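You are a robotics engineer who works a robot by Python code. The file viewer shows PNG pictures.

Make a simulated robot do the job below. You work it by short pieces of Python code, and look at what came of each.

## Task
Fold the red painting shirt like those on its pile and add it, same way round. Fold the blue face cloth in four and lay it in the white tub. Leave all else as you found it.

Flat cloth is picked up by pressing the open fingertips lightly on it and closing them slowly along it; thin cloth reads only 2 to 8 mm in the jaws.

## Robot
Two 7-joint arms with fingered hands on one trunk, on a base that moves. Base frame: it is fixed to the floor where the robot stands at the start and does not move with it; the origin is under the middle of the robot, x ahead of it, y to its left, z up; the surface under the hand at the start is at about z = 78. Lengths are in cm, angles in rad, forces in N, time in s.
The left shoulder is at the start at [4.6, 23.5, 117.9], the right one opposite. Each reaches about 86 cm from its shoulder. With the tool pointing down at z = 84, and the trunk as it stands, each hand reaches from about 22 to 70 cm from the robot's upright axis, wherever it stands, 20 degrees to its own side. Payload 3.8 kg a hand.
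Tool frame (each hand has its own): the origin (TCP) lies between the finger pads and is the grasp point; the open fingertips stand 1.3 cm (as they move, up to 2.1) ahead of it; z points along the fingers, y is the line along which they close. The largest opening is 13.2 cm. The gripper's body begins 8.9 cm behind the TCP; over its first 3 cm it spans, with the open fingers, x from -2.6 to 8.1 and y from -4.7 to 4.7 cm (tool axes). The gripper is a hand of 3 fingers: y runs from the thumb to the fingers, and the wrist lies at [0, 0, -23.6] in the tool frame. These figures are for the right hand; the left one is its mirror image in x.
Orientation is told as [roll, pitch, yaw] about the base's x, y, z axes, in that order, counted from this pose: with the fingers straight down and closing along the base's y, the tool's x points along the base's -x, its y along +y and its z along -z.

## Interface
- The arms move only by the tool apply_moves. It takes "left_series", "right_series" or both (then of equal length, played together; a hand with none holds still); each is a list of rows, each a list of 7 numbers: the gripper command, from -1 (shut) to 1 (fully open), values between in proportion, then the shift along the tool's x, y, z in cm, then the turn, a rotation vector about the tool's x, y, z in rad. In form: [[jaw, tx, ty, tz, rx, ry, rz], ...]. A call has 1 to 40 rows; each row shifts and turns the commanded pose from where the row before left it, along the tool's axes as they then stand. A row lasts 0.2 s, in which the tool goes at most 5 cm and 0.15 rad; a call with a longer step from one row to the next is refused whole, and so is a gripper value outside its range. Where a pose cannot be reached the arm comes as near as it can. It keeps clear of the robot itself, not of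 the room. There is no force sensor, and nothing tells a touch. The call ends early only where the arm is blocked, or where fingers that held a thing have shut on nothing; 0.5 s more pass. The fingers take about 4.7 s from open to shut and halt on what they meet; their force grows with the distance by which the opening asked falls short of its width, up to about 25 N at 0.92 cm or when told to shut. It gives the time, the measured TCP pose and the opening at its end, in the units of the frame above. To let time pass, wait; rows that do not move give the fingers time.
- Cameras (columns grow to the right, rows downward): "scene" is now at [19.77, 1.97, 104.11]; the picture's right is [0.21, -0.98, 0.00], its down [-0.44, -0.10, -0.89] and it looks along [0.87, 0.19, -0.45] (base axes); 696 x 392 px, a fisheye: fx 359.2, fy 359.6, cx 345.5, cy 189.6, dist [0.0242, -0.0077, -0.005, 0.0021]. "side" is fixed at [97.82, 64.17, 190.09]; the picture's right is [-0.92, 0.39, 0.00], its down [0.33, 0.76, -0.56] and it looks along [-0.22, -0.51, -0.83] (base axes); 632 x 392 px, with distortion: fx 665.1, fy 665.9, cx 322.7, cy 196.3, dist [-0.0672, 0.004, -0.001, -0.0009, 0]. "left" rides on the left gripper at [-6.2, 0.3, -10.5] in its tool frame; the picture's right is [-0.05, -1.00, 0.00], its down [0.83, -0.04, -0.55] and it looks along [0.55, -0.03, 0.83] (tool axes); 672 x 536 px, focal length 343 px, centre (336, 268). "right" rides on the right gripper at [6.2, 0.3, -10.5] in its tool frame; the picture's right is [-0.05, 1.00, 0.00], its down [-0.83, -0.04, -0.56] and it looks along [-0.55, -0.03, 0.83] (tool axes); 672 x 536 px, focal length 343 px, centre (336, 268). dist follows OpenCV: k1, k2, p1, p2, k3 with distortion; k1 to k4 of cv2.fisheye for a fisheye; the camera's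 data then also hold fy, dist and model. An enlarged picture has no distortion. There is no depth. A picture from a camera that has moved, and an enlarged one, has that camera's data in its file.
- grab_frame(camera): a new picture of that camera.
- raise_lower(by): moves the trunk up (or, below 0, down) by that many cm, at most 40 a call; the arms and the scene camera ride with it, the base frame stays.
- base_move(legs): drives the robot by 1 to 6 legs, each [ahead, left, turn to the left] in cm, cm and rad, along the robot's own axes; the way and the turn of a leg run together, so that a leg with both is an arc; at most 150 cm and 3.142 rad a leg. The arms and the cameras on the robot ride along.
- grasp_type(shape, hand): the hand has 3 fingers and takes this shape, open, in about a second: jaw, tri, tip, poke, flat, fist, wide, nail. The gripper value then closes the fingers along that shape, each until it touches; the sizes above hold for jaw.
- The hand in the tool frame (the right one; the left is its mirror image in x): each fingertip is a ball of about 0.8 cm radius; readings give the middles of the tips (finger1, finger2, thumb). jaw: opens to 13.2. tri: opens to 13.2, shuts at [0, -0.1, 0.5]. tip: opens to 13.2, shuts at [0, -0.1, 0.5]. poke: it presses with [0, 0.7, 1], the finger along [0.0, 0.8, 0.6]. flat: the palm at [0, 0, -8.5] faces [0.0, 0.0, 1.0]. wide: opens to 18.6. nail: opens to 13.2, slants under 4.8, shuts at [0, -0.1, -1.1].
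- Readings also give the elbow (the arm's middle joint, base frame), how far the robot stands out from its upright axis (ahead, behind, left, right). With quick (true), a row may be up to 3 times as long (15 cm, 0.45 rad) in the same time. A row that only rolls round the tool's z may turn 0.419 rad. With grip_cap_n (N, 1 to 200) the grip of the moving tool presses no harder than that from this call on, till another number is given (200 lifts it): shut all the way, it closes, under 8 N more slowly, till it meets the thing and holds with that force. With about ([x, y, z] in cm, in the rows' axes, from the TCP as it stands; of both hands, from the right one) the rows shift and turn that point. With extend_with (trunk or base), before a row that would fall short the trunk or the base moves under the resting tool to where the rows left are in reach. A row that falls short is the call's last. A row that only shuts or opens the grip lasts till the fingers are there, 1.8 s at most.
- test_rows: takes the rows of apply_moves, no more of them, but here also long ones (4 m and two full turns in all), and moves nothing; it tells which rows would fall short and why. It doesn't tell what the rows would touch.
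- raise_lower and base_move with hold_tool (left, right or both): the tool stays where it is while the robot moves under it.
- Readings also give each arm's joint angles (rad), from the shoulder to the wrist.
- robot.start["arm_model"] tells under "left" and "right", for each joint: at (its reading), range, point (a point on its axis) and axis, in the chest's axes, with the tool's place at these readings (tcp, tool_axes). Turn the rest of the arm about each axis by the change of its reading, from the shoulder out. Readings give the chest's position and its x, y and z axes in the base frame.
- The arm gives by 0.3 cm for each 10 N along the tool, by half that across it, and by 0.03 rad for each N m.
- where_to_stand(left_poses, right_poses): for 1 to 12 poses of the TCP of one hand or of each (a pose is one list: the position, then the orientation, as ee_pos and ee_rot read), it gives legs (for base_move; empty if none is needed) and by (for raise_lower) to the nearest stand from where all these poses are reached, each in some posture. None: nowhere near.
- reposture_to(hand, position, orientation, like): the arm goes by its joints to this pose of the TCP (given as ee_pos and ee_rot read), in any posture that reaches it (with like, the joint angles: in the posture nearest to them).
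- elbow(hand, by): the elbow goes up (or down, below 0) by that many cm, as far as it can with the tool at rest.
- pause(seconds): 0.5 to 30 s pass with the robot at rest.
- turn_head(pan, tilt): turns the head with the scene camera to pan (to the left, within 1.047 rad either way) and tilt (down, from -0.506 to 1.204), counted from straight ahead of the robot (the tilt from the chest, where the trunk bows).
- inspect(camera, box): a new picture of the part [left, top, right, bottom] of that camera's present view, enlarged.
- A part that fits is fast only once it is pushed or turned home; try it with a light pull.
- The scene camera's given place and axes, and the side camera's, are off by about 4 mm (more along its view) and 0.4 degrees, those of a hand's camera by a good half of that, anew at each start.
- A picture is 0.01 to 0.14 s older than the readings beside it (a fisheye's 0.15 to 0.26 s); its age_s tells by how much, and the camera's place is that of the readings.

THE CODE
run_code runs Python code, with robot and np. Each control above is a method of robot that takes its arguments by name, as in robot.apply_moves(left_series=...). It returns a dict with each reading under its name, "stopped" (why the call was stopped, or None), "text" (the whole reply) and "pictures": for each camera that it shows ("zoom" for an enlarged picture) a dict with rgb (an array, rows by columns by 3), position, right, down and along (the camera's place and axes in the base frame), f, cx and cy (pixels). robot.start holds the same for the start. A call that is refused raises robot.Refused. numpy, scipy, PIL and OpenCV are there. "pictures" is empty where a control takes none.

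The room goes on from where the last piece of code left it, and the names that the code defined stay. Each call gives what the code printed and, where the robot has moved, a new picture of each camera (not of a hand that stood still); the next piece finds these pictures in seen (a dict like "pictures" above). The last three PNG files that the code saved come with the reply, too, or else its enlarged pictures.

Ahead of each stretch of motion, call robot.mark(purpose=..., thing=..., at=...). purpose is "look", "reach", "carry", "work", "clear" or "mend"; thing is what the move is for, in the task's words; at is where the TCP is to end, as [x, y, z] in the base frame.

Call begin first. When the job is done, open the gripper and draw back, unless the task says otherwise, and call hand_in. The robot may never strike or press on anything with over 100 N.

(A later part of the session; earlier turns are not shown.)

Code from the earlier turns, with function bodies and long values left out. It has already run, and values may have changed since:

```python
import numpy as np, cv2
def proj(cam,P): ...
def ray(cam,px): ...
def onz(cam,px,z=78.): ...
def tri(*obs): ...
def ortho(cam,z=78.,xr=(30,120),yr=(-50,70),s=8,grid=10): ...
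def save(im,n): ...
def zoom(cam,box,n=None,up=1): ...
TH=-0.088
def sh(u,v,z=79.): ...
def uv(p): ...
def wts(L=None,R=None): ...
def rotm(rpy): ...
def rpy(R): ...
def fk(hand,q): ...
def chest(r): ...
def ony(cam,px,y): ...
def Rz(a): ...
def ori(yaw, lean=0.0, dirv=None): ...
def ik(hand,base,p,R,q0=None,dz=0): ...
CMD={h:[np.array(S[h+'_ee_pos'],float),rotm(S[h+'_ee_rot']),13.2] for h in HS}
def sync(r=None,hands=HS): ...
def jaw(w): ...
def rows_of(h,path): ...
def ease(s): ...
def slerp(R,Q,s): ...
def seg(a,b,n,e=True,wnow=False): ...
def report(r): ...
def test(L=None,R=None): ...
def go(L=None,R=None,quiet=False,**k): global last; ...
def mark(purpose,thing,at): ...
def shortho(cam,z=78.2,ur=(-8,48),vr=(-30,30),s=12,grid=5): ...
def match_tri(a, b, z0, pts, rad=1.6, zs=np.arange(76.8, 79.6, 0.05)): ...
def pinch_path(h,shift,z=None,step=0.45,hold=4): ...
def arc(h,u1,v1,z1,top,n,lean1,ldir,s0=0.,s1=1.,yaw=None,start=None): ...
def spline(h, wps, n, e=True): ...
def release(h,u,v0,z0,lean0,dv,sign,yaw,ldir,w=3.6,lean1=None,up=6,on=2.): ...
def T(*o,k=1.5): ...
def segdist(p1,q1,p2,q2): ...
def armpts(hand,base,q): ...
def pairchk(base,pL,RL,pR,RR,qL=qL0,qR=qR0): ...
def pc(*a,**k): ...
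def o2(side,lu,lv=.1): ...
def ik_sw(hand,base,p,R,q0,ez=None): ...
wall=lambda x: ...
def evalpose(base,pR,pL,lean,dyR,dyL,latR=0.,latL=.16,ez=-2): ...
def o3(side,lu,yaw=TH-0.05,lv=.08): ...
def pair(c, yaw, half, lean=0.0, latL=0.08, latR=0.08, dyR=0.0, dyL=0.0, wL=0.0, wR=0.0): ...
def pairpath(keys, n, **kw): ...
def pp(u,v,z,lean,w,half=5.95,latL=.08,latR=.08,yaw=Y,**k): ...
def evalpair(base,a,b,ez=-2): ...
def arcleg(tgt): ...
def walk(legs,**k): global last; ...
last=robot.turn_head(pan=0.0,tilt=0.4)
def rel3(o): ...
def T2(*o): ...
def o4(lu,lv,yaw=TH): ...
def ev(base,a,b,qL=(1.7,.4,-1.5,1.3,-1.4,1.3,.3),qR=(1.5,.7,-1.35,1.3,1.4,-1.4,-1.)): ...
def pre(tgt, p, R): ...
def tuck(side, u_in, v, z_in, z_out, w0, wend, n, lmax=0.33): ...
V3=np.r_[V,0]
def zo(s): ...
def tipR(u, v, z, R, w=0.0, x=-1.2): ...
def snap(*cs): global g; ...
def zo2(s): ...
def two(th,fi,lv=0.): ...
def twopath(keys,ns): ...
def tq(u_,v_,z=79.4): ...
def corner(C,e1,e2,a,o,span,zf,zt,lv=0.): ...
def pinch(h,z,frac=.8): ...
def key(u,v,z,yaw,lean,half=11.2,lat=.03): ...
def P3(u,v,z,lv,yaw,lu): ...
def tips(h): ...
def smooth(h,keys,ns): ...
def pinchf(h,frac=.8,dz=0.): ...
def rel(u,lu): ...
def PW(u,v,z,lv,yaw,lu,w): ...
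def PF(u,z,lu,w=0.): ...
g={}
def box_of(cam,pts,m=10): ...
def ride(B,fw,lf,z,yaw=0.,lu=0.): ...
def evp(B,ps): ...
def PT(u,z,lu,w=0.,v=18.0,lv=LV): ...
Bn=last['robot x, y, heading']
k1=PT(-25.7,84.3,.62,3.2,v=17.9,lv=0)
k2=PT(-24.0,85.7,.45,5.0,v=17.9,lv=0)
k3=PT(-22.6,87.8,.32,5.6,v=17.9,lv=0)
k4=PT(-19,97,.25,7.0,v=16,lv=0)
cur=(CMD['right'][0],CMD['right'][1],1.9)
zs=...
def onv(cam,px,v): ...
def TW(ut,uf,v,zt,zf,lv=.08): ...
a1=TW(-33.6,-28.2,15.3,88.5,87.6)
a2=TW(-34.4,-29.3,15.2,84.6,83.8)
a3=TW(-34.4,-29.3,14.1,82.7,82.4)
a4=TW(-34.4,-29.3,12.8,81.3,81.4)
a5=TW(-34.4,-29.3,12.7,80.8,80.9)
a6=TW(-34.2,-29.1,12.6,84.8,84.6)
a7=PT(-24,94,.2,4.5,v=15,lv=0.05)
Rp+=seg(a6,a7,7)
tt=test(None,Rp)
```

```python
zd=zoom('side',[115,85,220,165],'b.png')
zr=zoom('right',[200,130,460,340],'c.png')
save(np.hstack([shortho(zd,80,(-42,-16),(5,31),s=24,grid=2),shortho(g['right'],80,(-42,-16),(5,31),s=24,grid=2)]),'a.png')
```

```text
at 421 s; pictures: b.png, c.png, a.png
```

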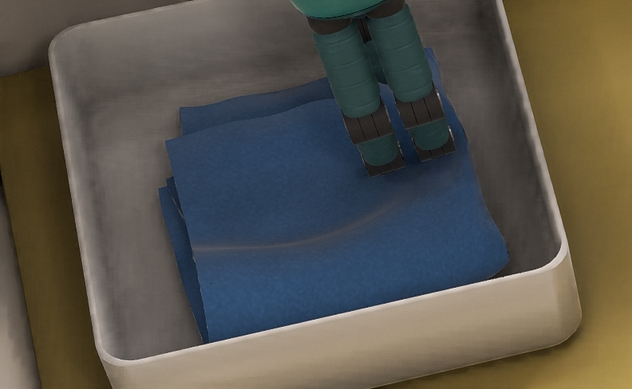

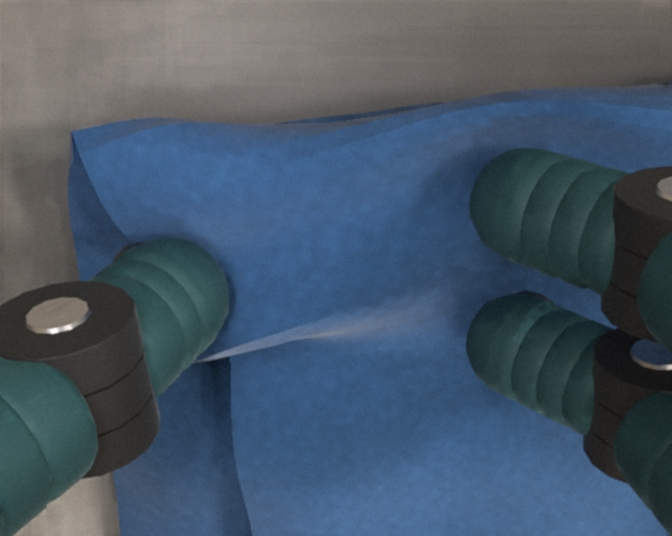

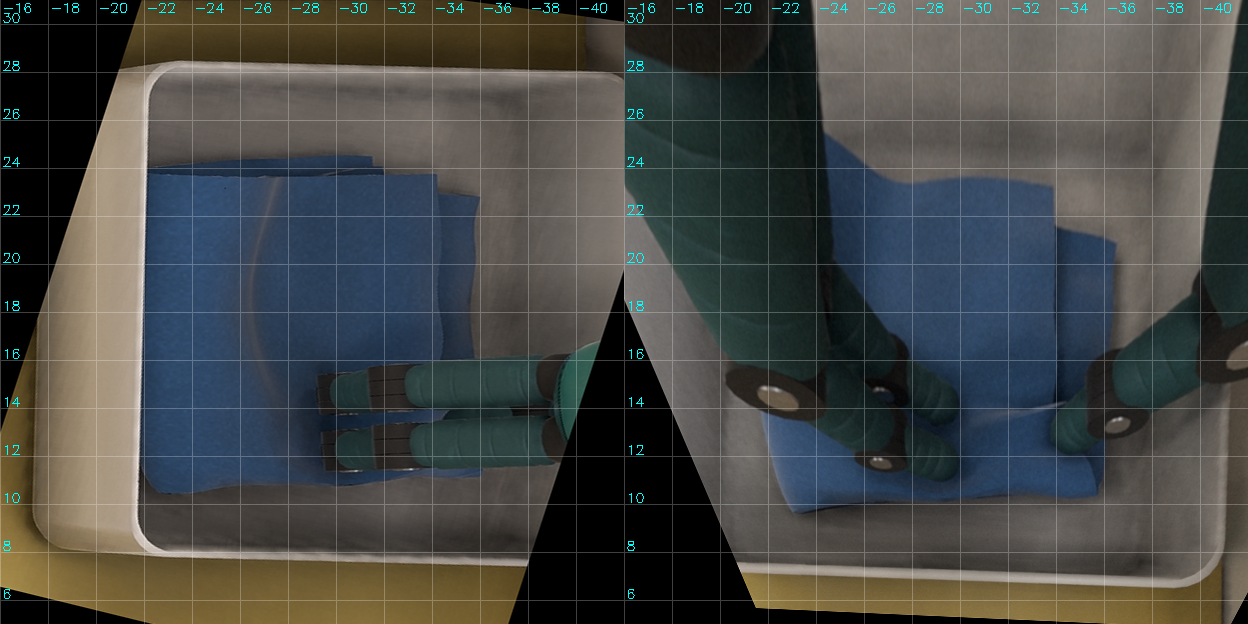

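```python
a5b=TW(-34.4,-29.3,12.5,80.25,80.35)
Rp=seg(a5,a5b,2,e=False)+[a5b]*3+seg(a5b,a6,6,e=False)+seg(a6,a7,7)
tt=test(None,Rp)
if 'every row' in tt['text']:
    go(None,Rp[:5],quiet=True); print(np.array(last['right_ee_pos'])-a5b[0])
    mark('clear','blue face cloth',a7[0]); go(None,Rp[5:])
    snap(); zs=zoom('scene',[545,185,665,255],'b.png'); zd=zoom('side',[95,55,235,180],'c.png')
    save(np.hstack([shortho(zd,79.5,(-42,-16),(5,31),s=24,grid=2),shortho(g['right'],79.5,(-42,-16),(5,31),s=24,grid=2)]),'a.png')
    e=last['right_elbow']; print('gap',e[1]-7.5-wall(e[0]))
```

```text
every row is in reach
right fingertips at the last pose, as now bent (base frame): [[88.5, -26.6, 93.3], [90.9, -26.9, 93.2], [89.3, -31.8, 94.4]]
[-0.24  0.09  0.36]
t 425.4 stopped None base [31.89, 12.74, -0.094] chest [32.14, 12.86, 116.22] out [67.0, 28.0, 56.0, 45.0]
  left [ 75.81  35.25 100.09] err [-0.43 -0.02  0.17] rot err [-0.  -0.5  0. ] w 3.94 elbow [58.98, 59.81, 125.5] q [ 1.77  1.44 -1.38  2.03 -1.34  1.49 -0.59] 
      tips [[-1.15, 2.79, 0.51], [1.09, 2.76, 0.62], [0.03, -2.91, 0.39]]
  right [ 89.55 -29.07  94.3 ] err [-0.28  0.06  0.3 ] rot err [ 0.4 -0.1  0.2] w 4.45 elbow [61.51, -28.81, 118.61] q [ 1.66  0.94 -1.35  0.92  1.5  -1.63 -1.24] 
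      tips [[1.2, 2.99, 0.5], [-1.27, 2.92, 0.54], [0.02, -3.13, 0.37]]
gap 8.595329999999997
at 425 s; pictures: scene, right, side, b.png, c.png, a.png
```

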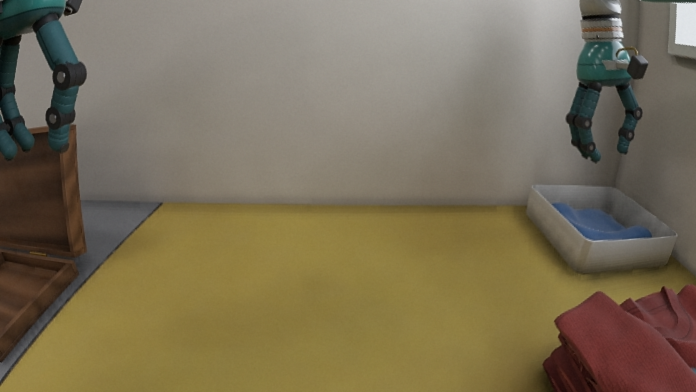

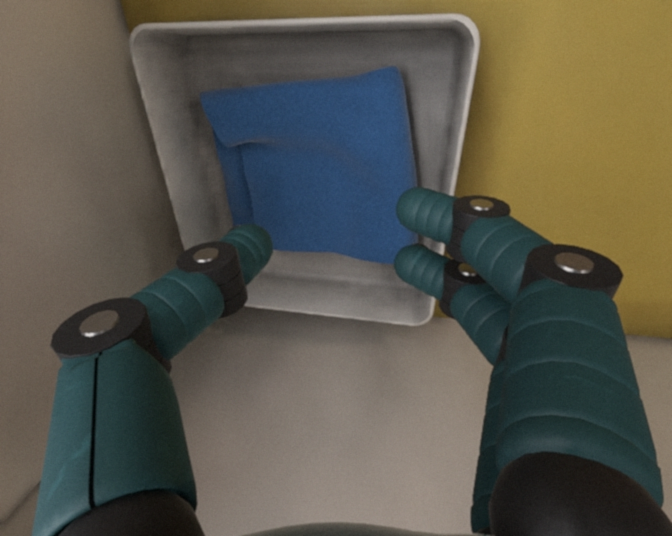

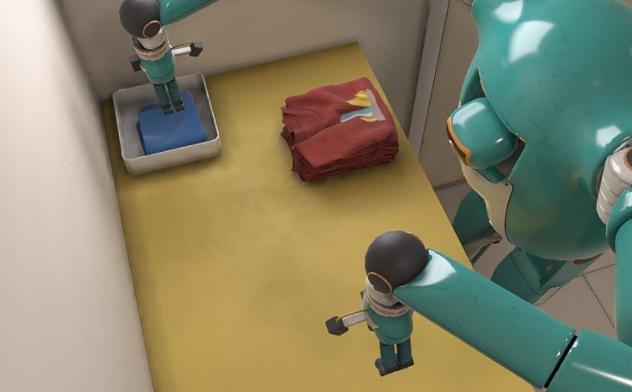

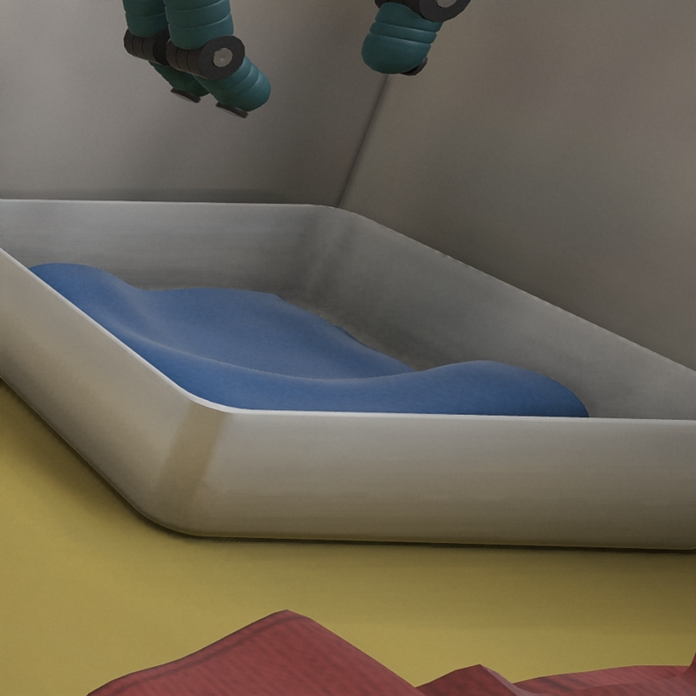

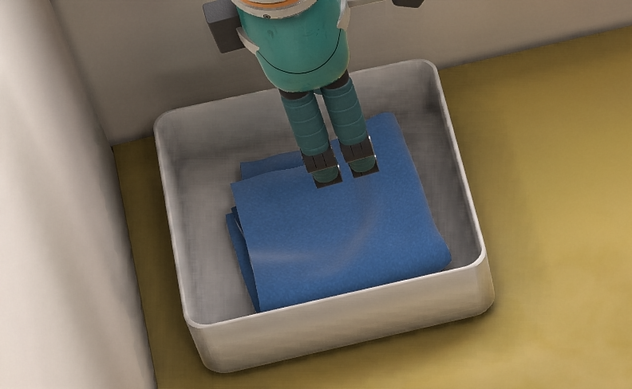

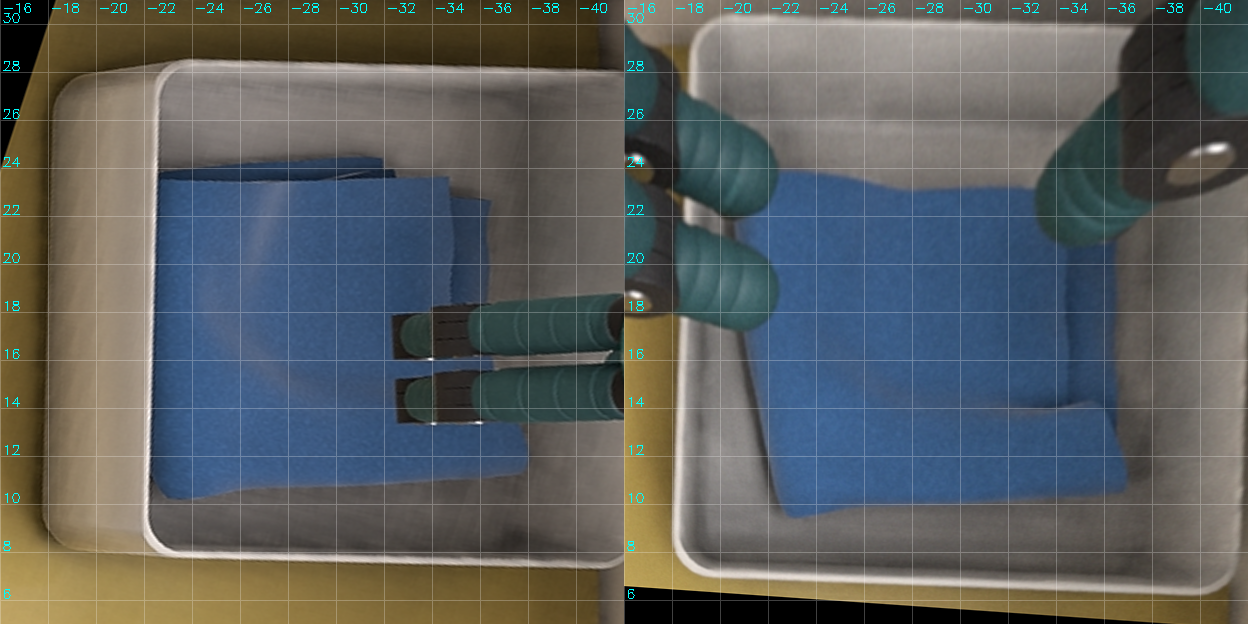

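```python
fin=(sh(8,-2,102),o4(.05,0,TH),11.)
Rp=spline('right',[PT(-10,99,.15,7.5,v=11,lv=0),fin],16)
Lp=seg(tuple(CMD['left']),(CMD['left'][0],CMD['left'][1],11.),16)
print([ev(Bn,ride(Bn,42,26,100),r[:2])['gap'] for r in Rp[::3]])
tt=test(Lp,Rp)
if 'every row' in tt['text']:
    mark('clear','blue face cloth',fin[0]); go(Lp,Rp)
    snap()
    s0=robot.start['pictures']['side']['rgb']
    save(np.vstack([s0,g['side']['rgb']]),'a.png')
    zoom('side',[95,55,235,180],'b.png'); zoom('side',[265,60,415,195],'c.png')
```

```text
[9.07, 9.21, 10.25, 12.14, 14.11, 15.74]
every row is in reach
left fingertips at the last pose, as now bent (base frame): [[77.3, 38.0, 99.6], [74.9, 38.2, 99.5], [75.6, 32.4, 99.7]]
right fingertips at the last pose, as now bent (base frame): [[74.4, 7.3, 101.6], [76.8, 7.1, 101.5], [75.1, 1.1, 102.0]]
t 429.1 stopped None base [31.9, 12.74, -0.094] chest [32.17, 12.86, 116.16] out [51.0, 28.0, 56.0, 38.0]
  left [ 75.81  35.26 100.09] err [-0.43 -0.01  0.17] rot err [-0.  -0.5  0. ] w 10.92 elbow [58.99, 59.91, 125.5] q [ 1.78  1.44 -1.38  2.03 -1.33  1.49 -0.59] 
      tips [[-1.22, 6.31, 0.6], [1.19, 6.27, 0.49], [0.01, -6.42, 0.41]]
  right [ 75.27   4.33 102.25] err [-0.44  0.09  0.25] rot err [-0.2 -0.2 -0.3] w 11.08 elbow [64.41, -22.11, 123.3] q [ 1.86  0.76 -1.23  1.73  1.74 -1.69 -0.19] 
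      tips [[1.22, 6.32, 0.65], [-1.21, 6.31, 0.56], [-0.01, -6.39, 0.42]]
at 429 s; pictures: scene, right, left, side, a.png, b.png, c.png
```

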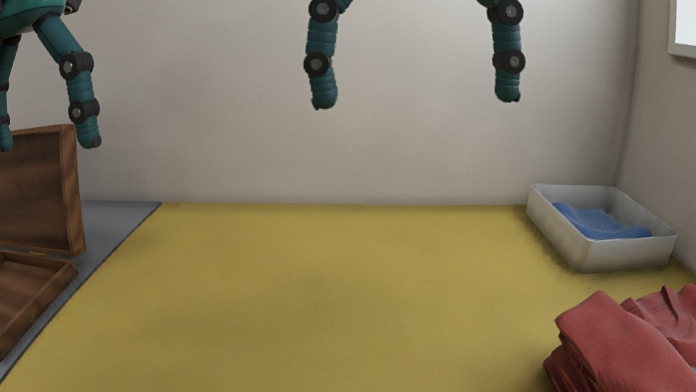

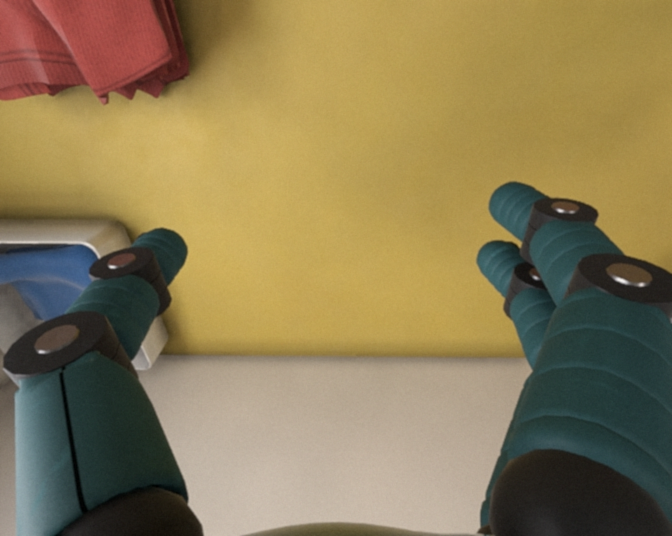

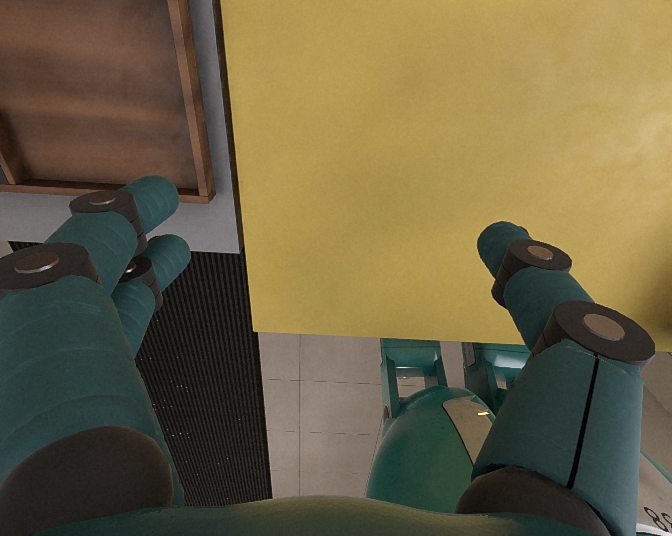

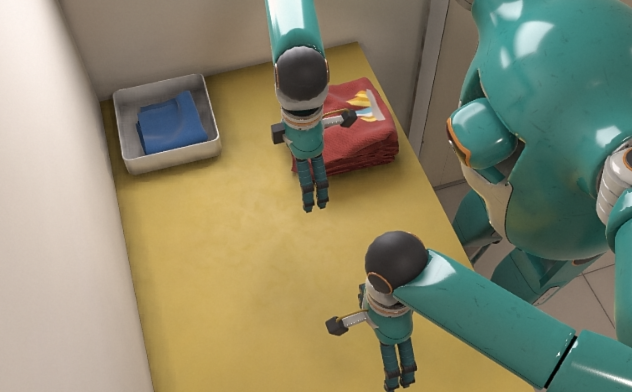

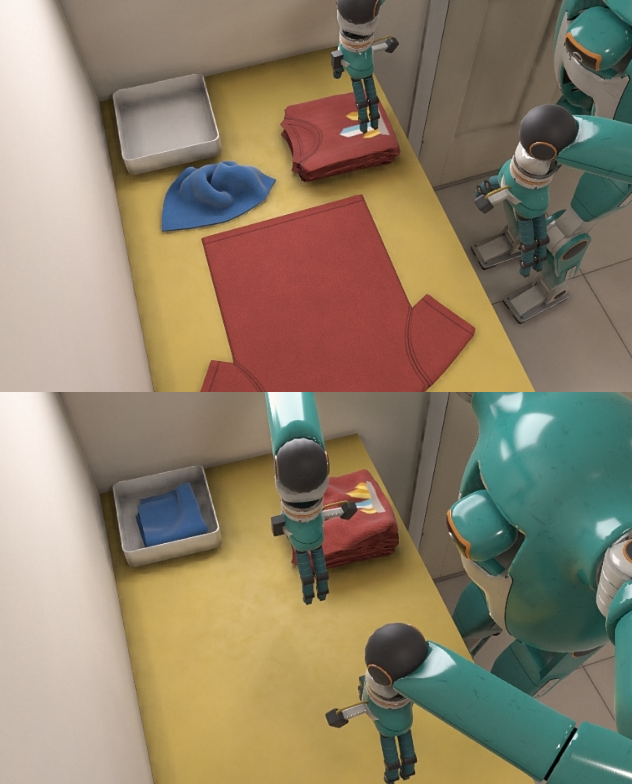

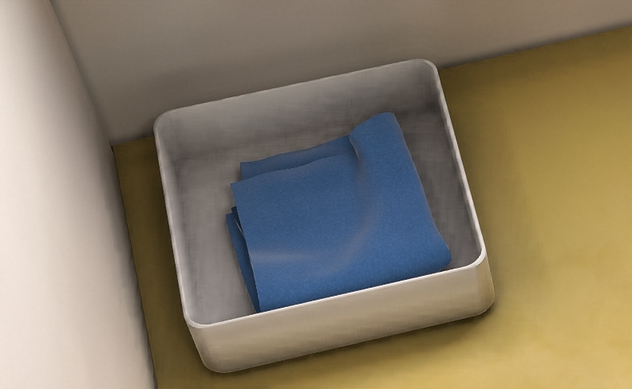

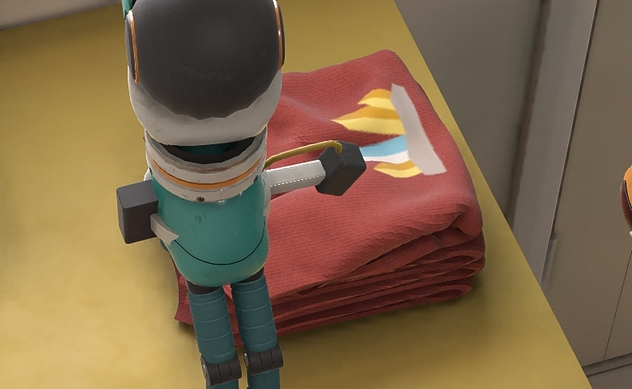

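Request:
hand_in()

```text
Handed in.
```

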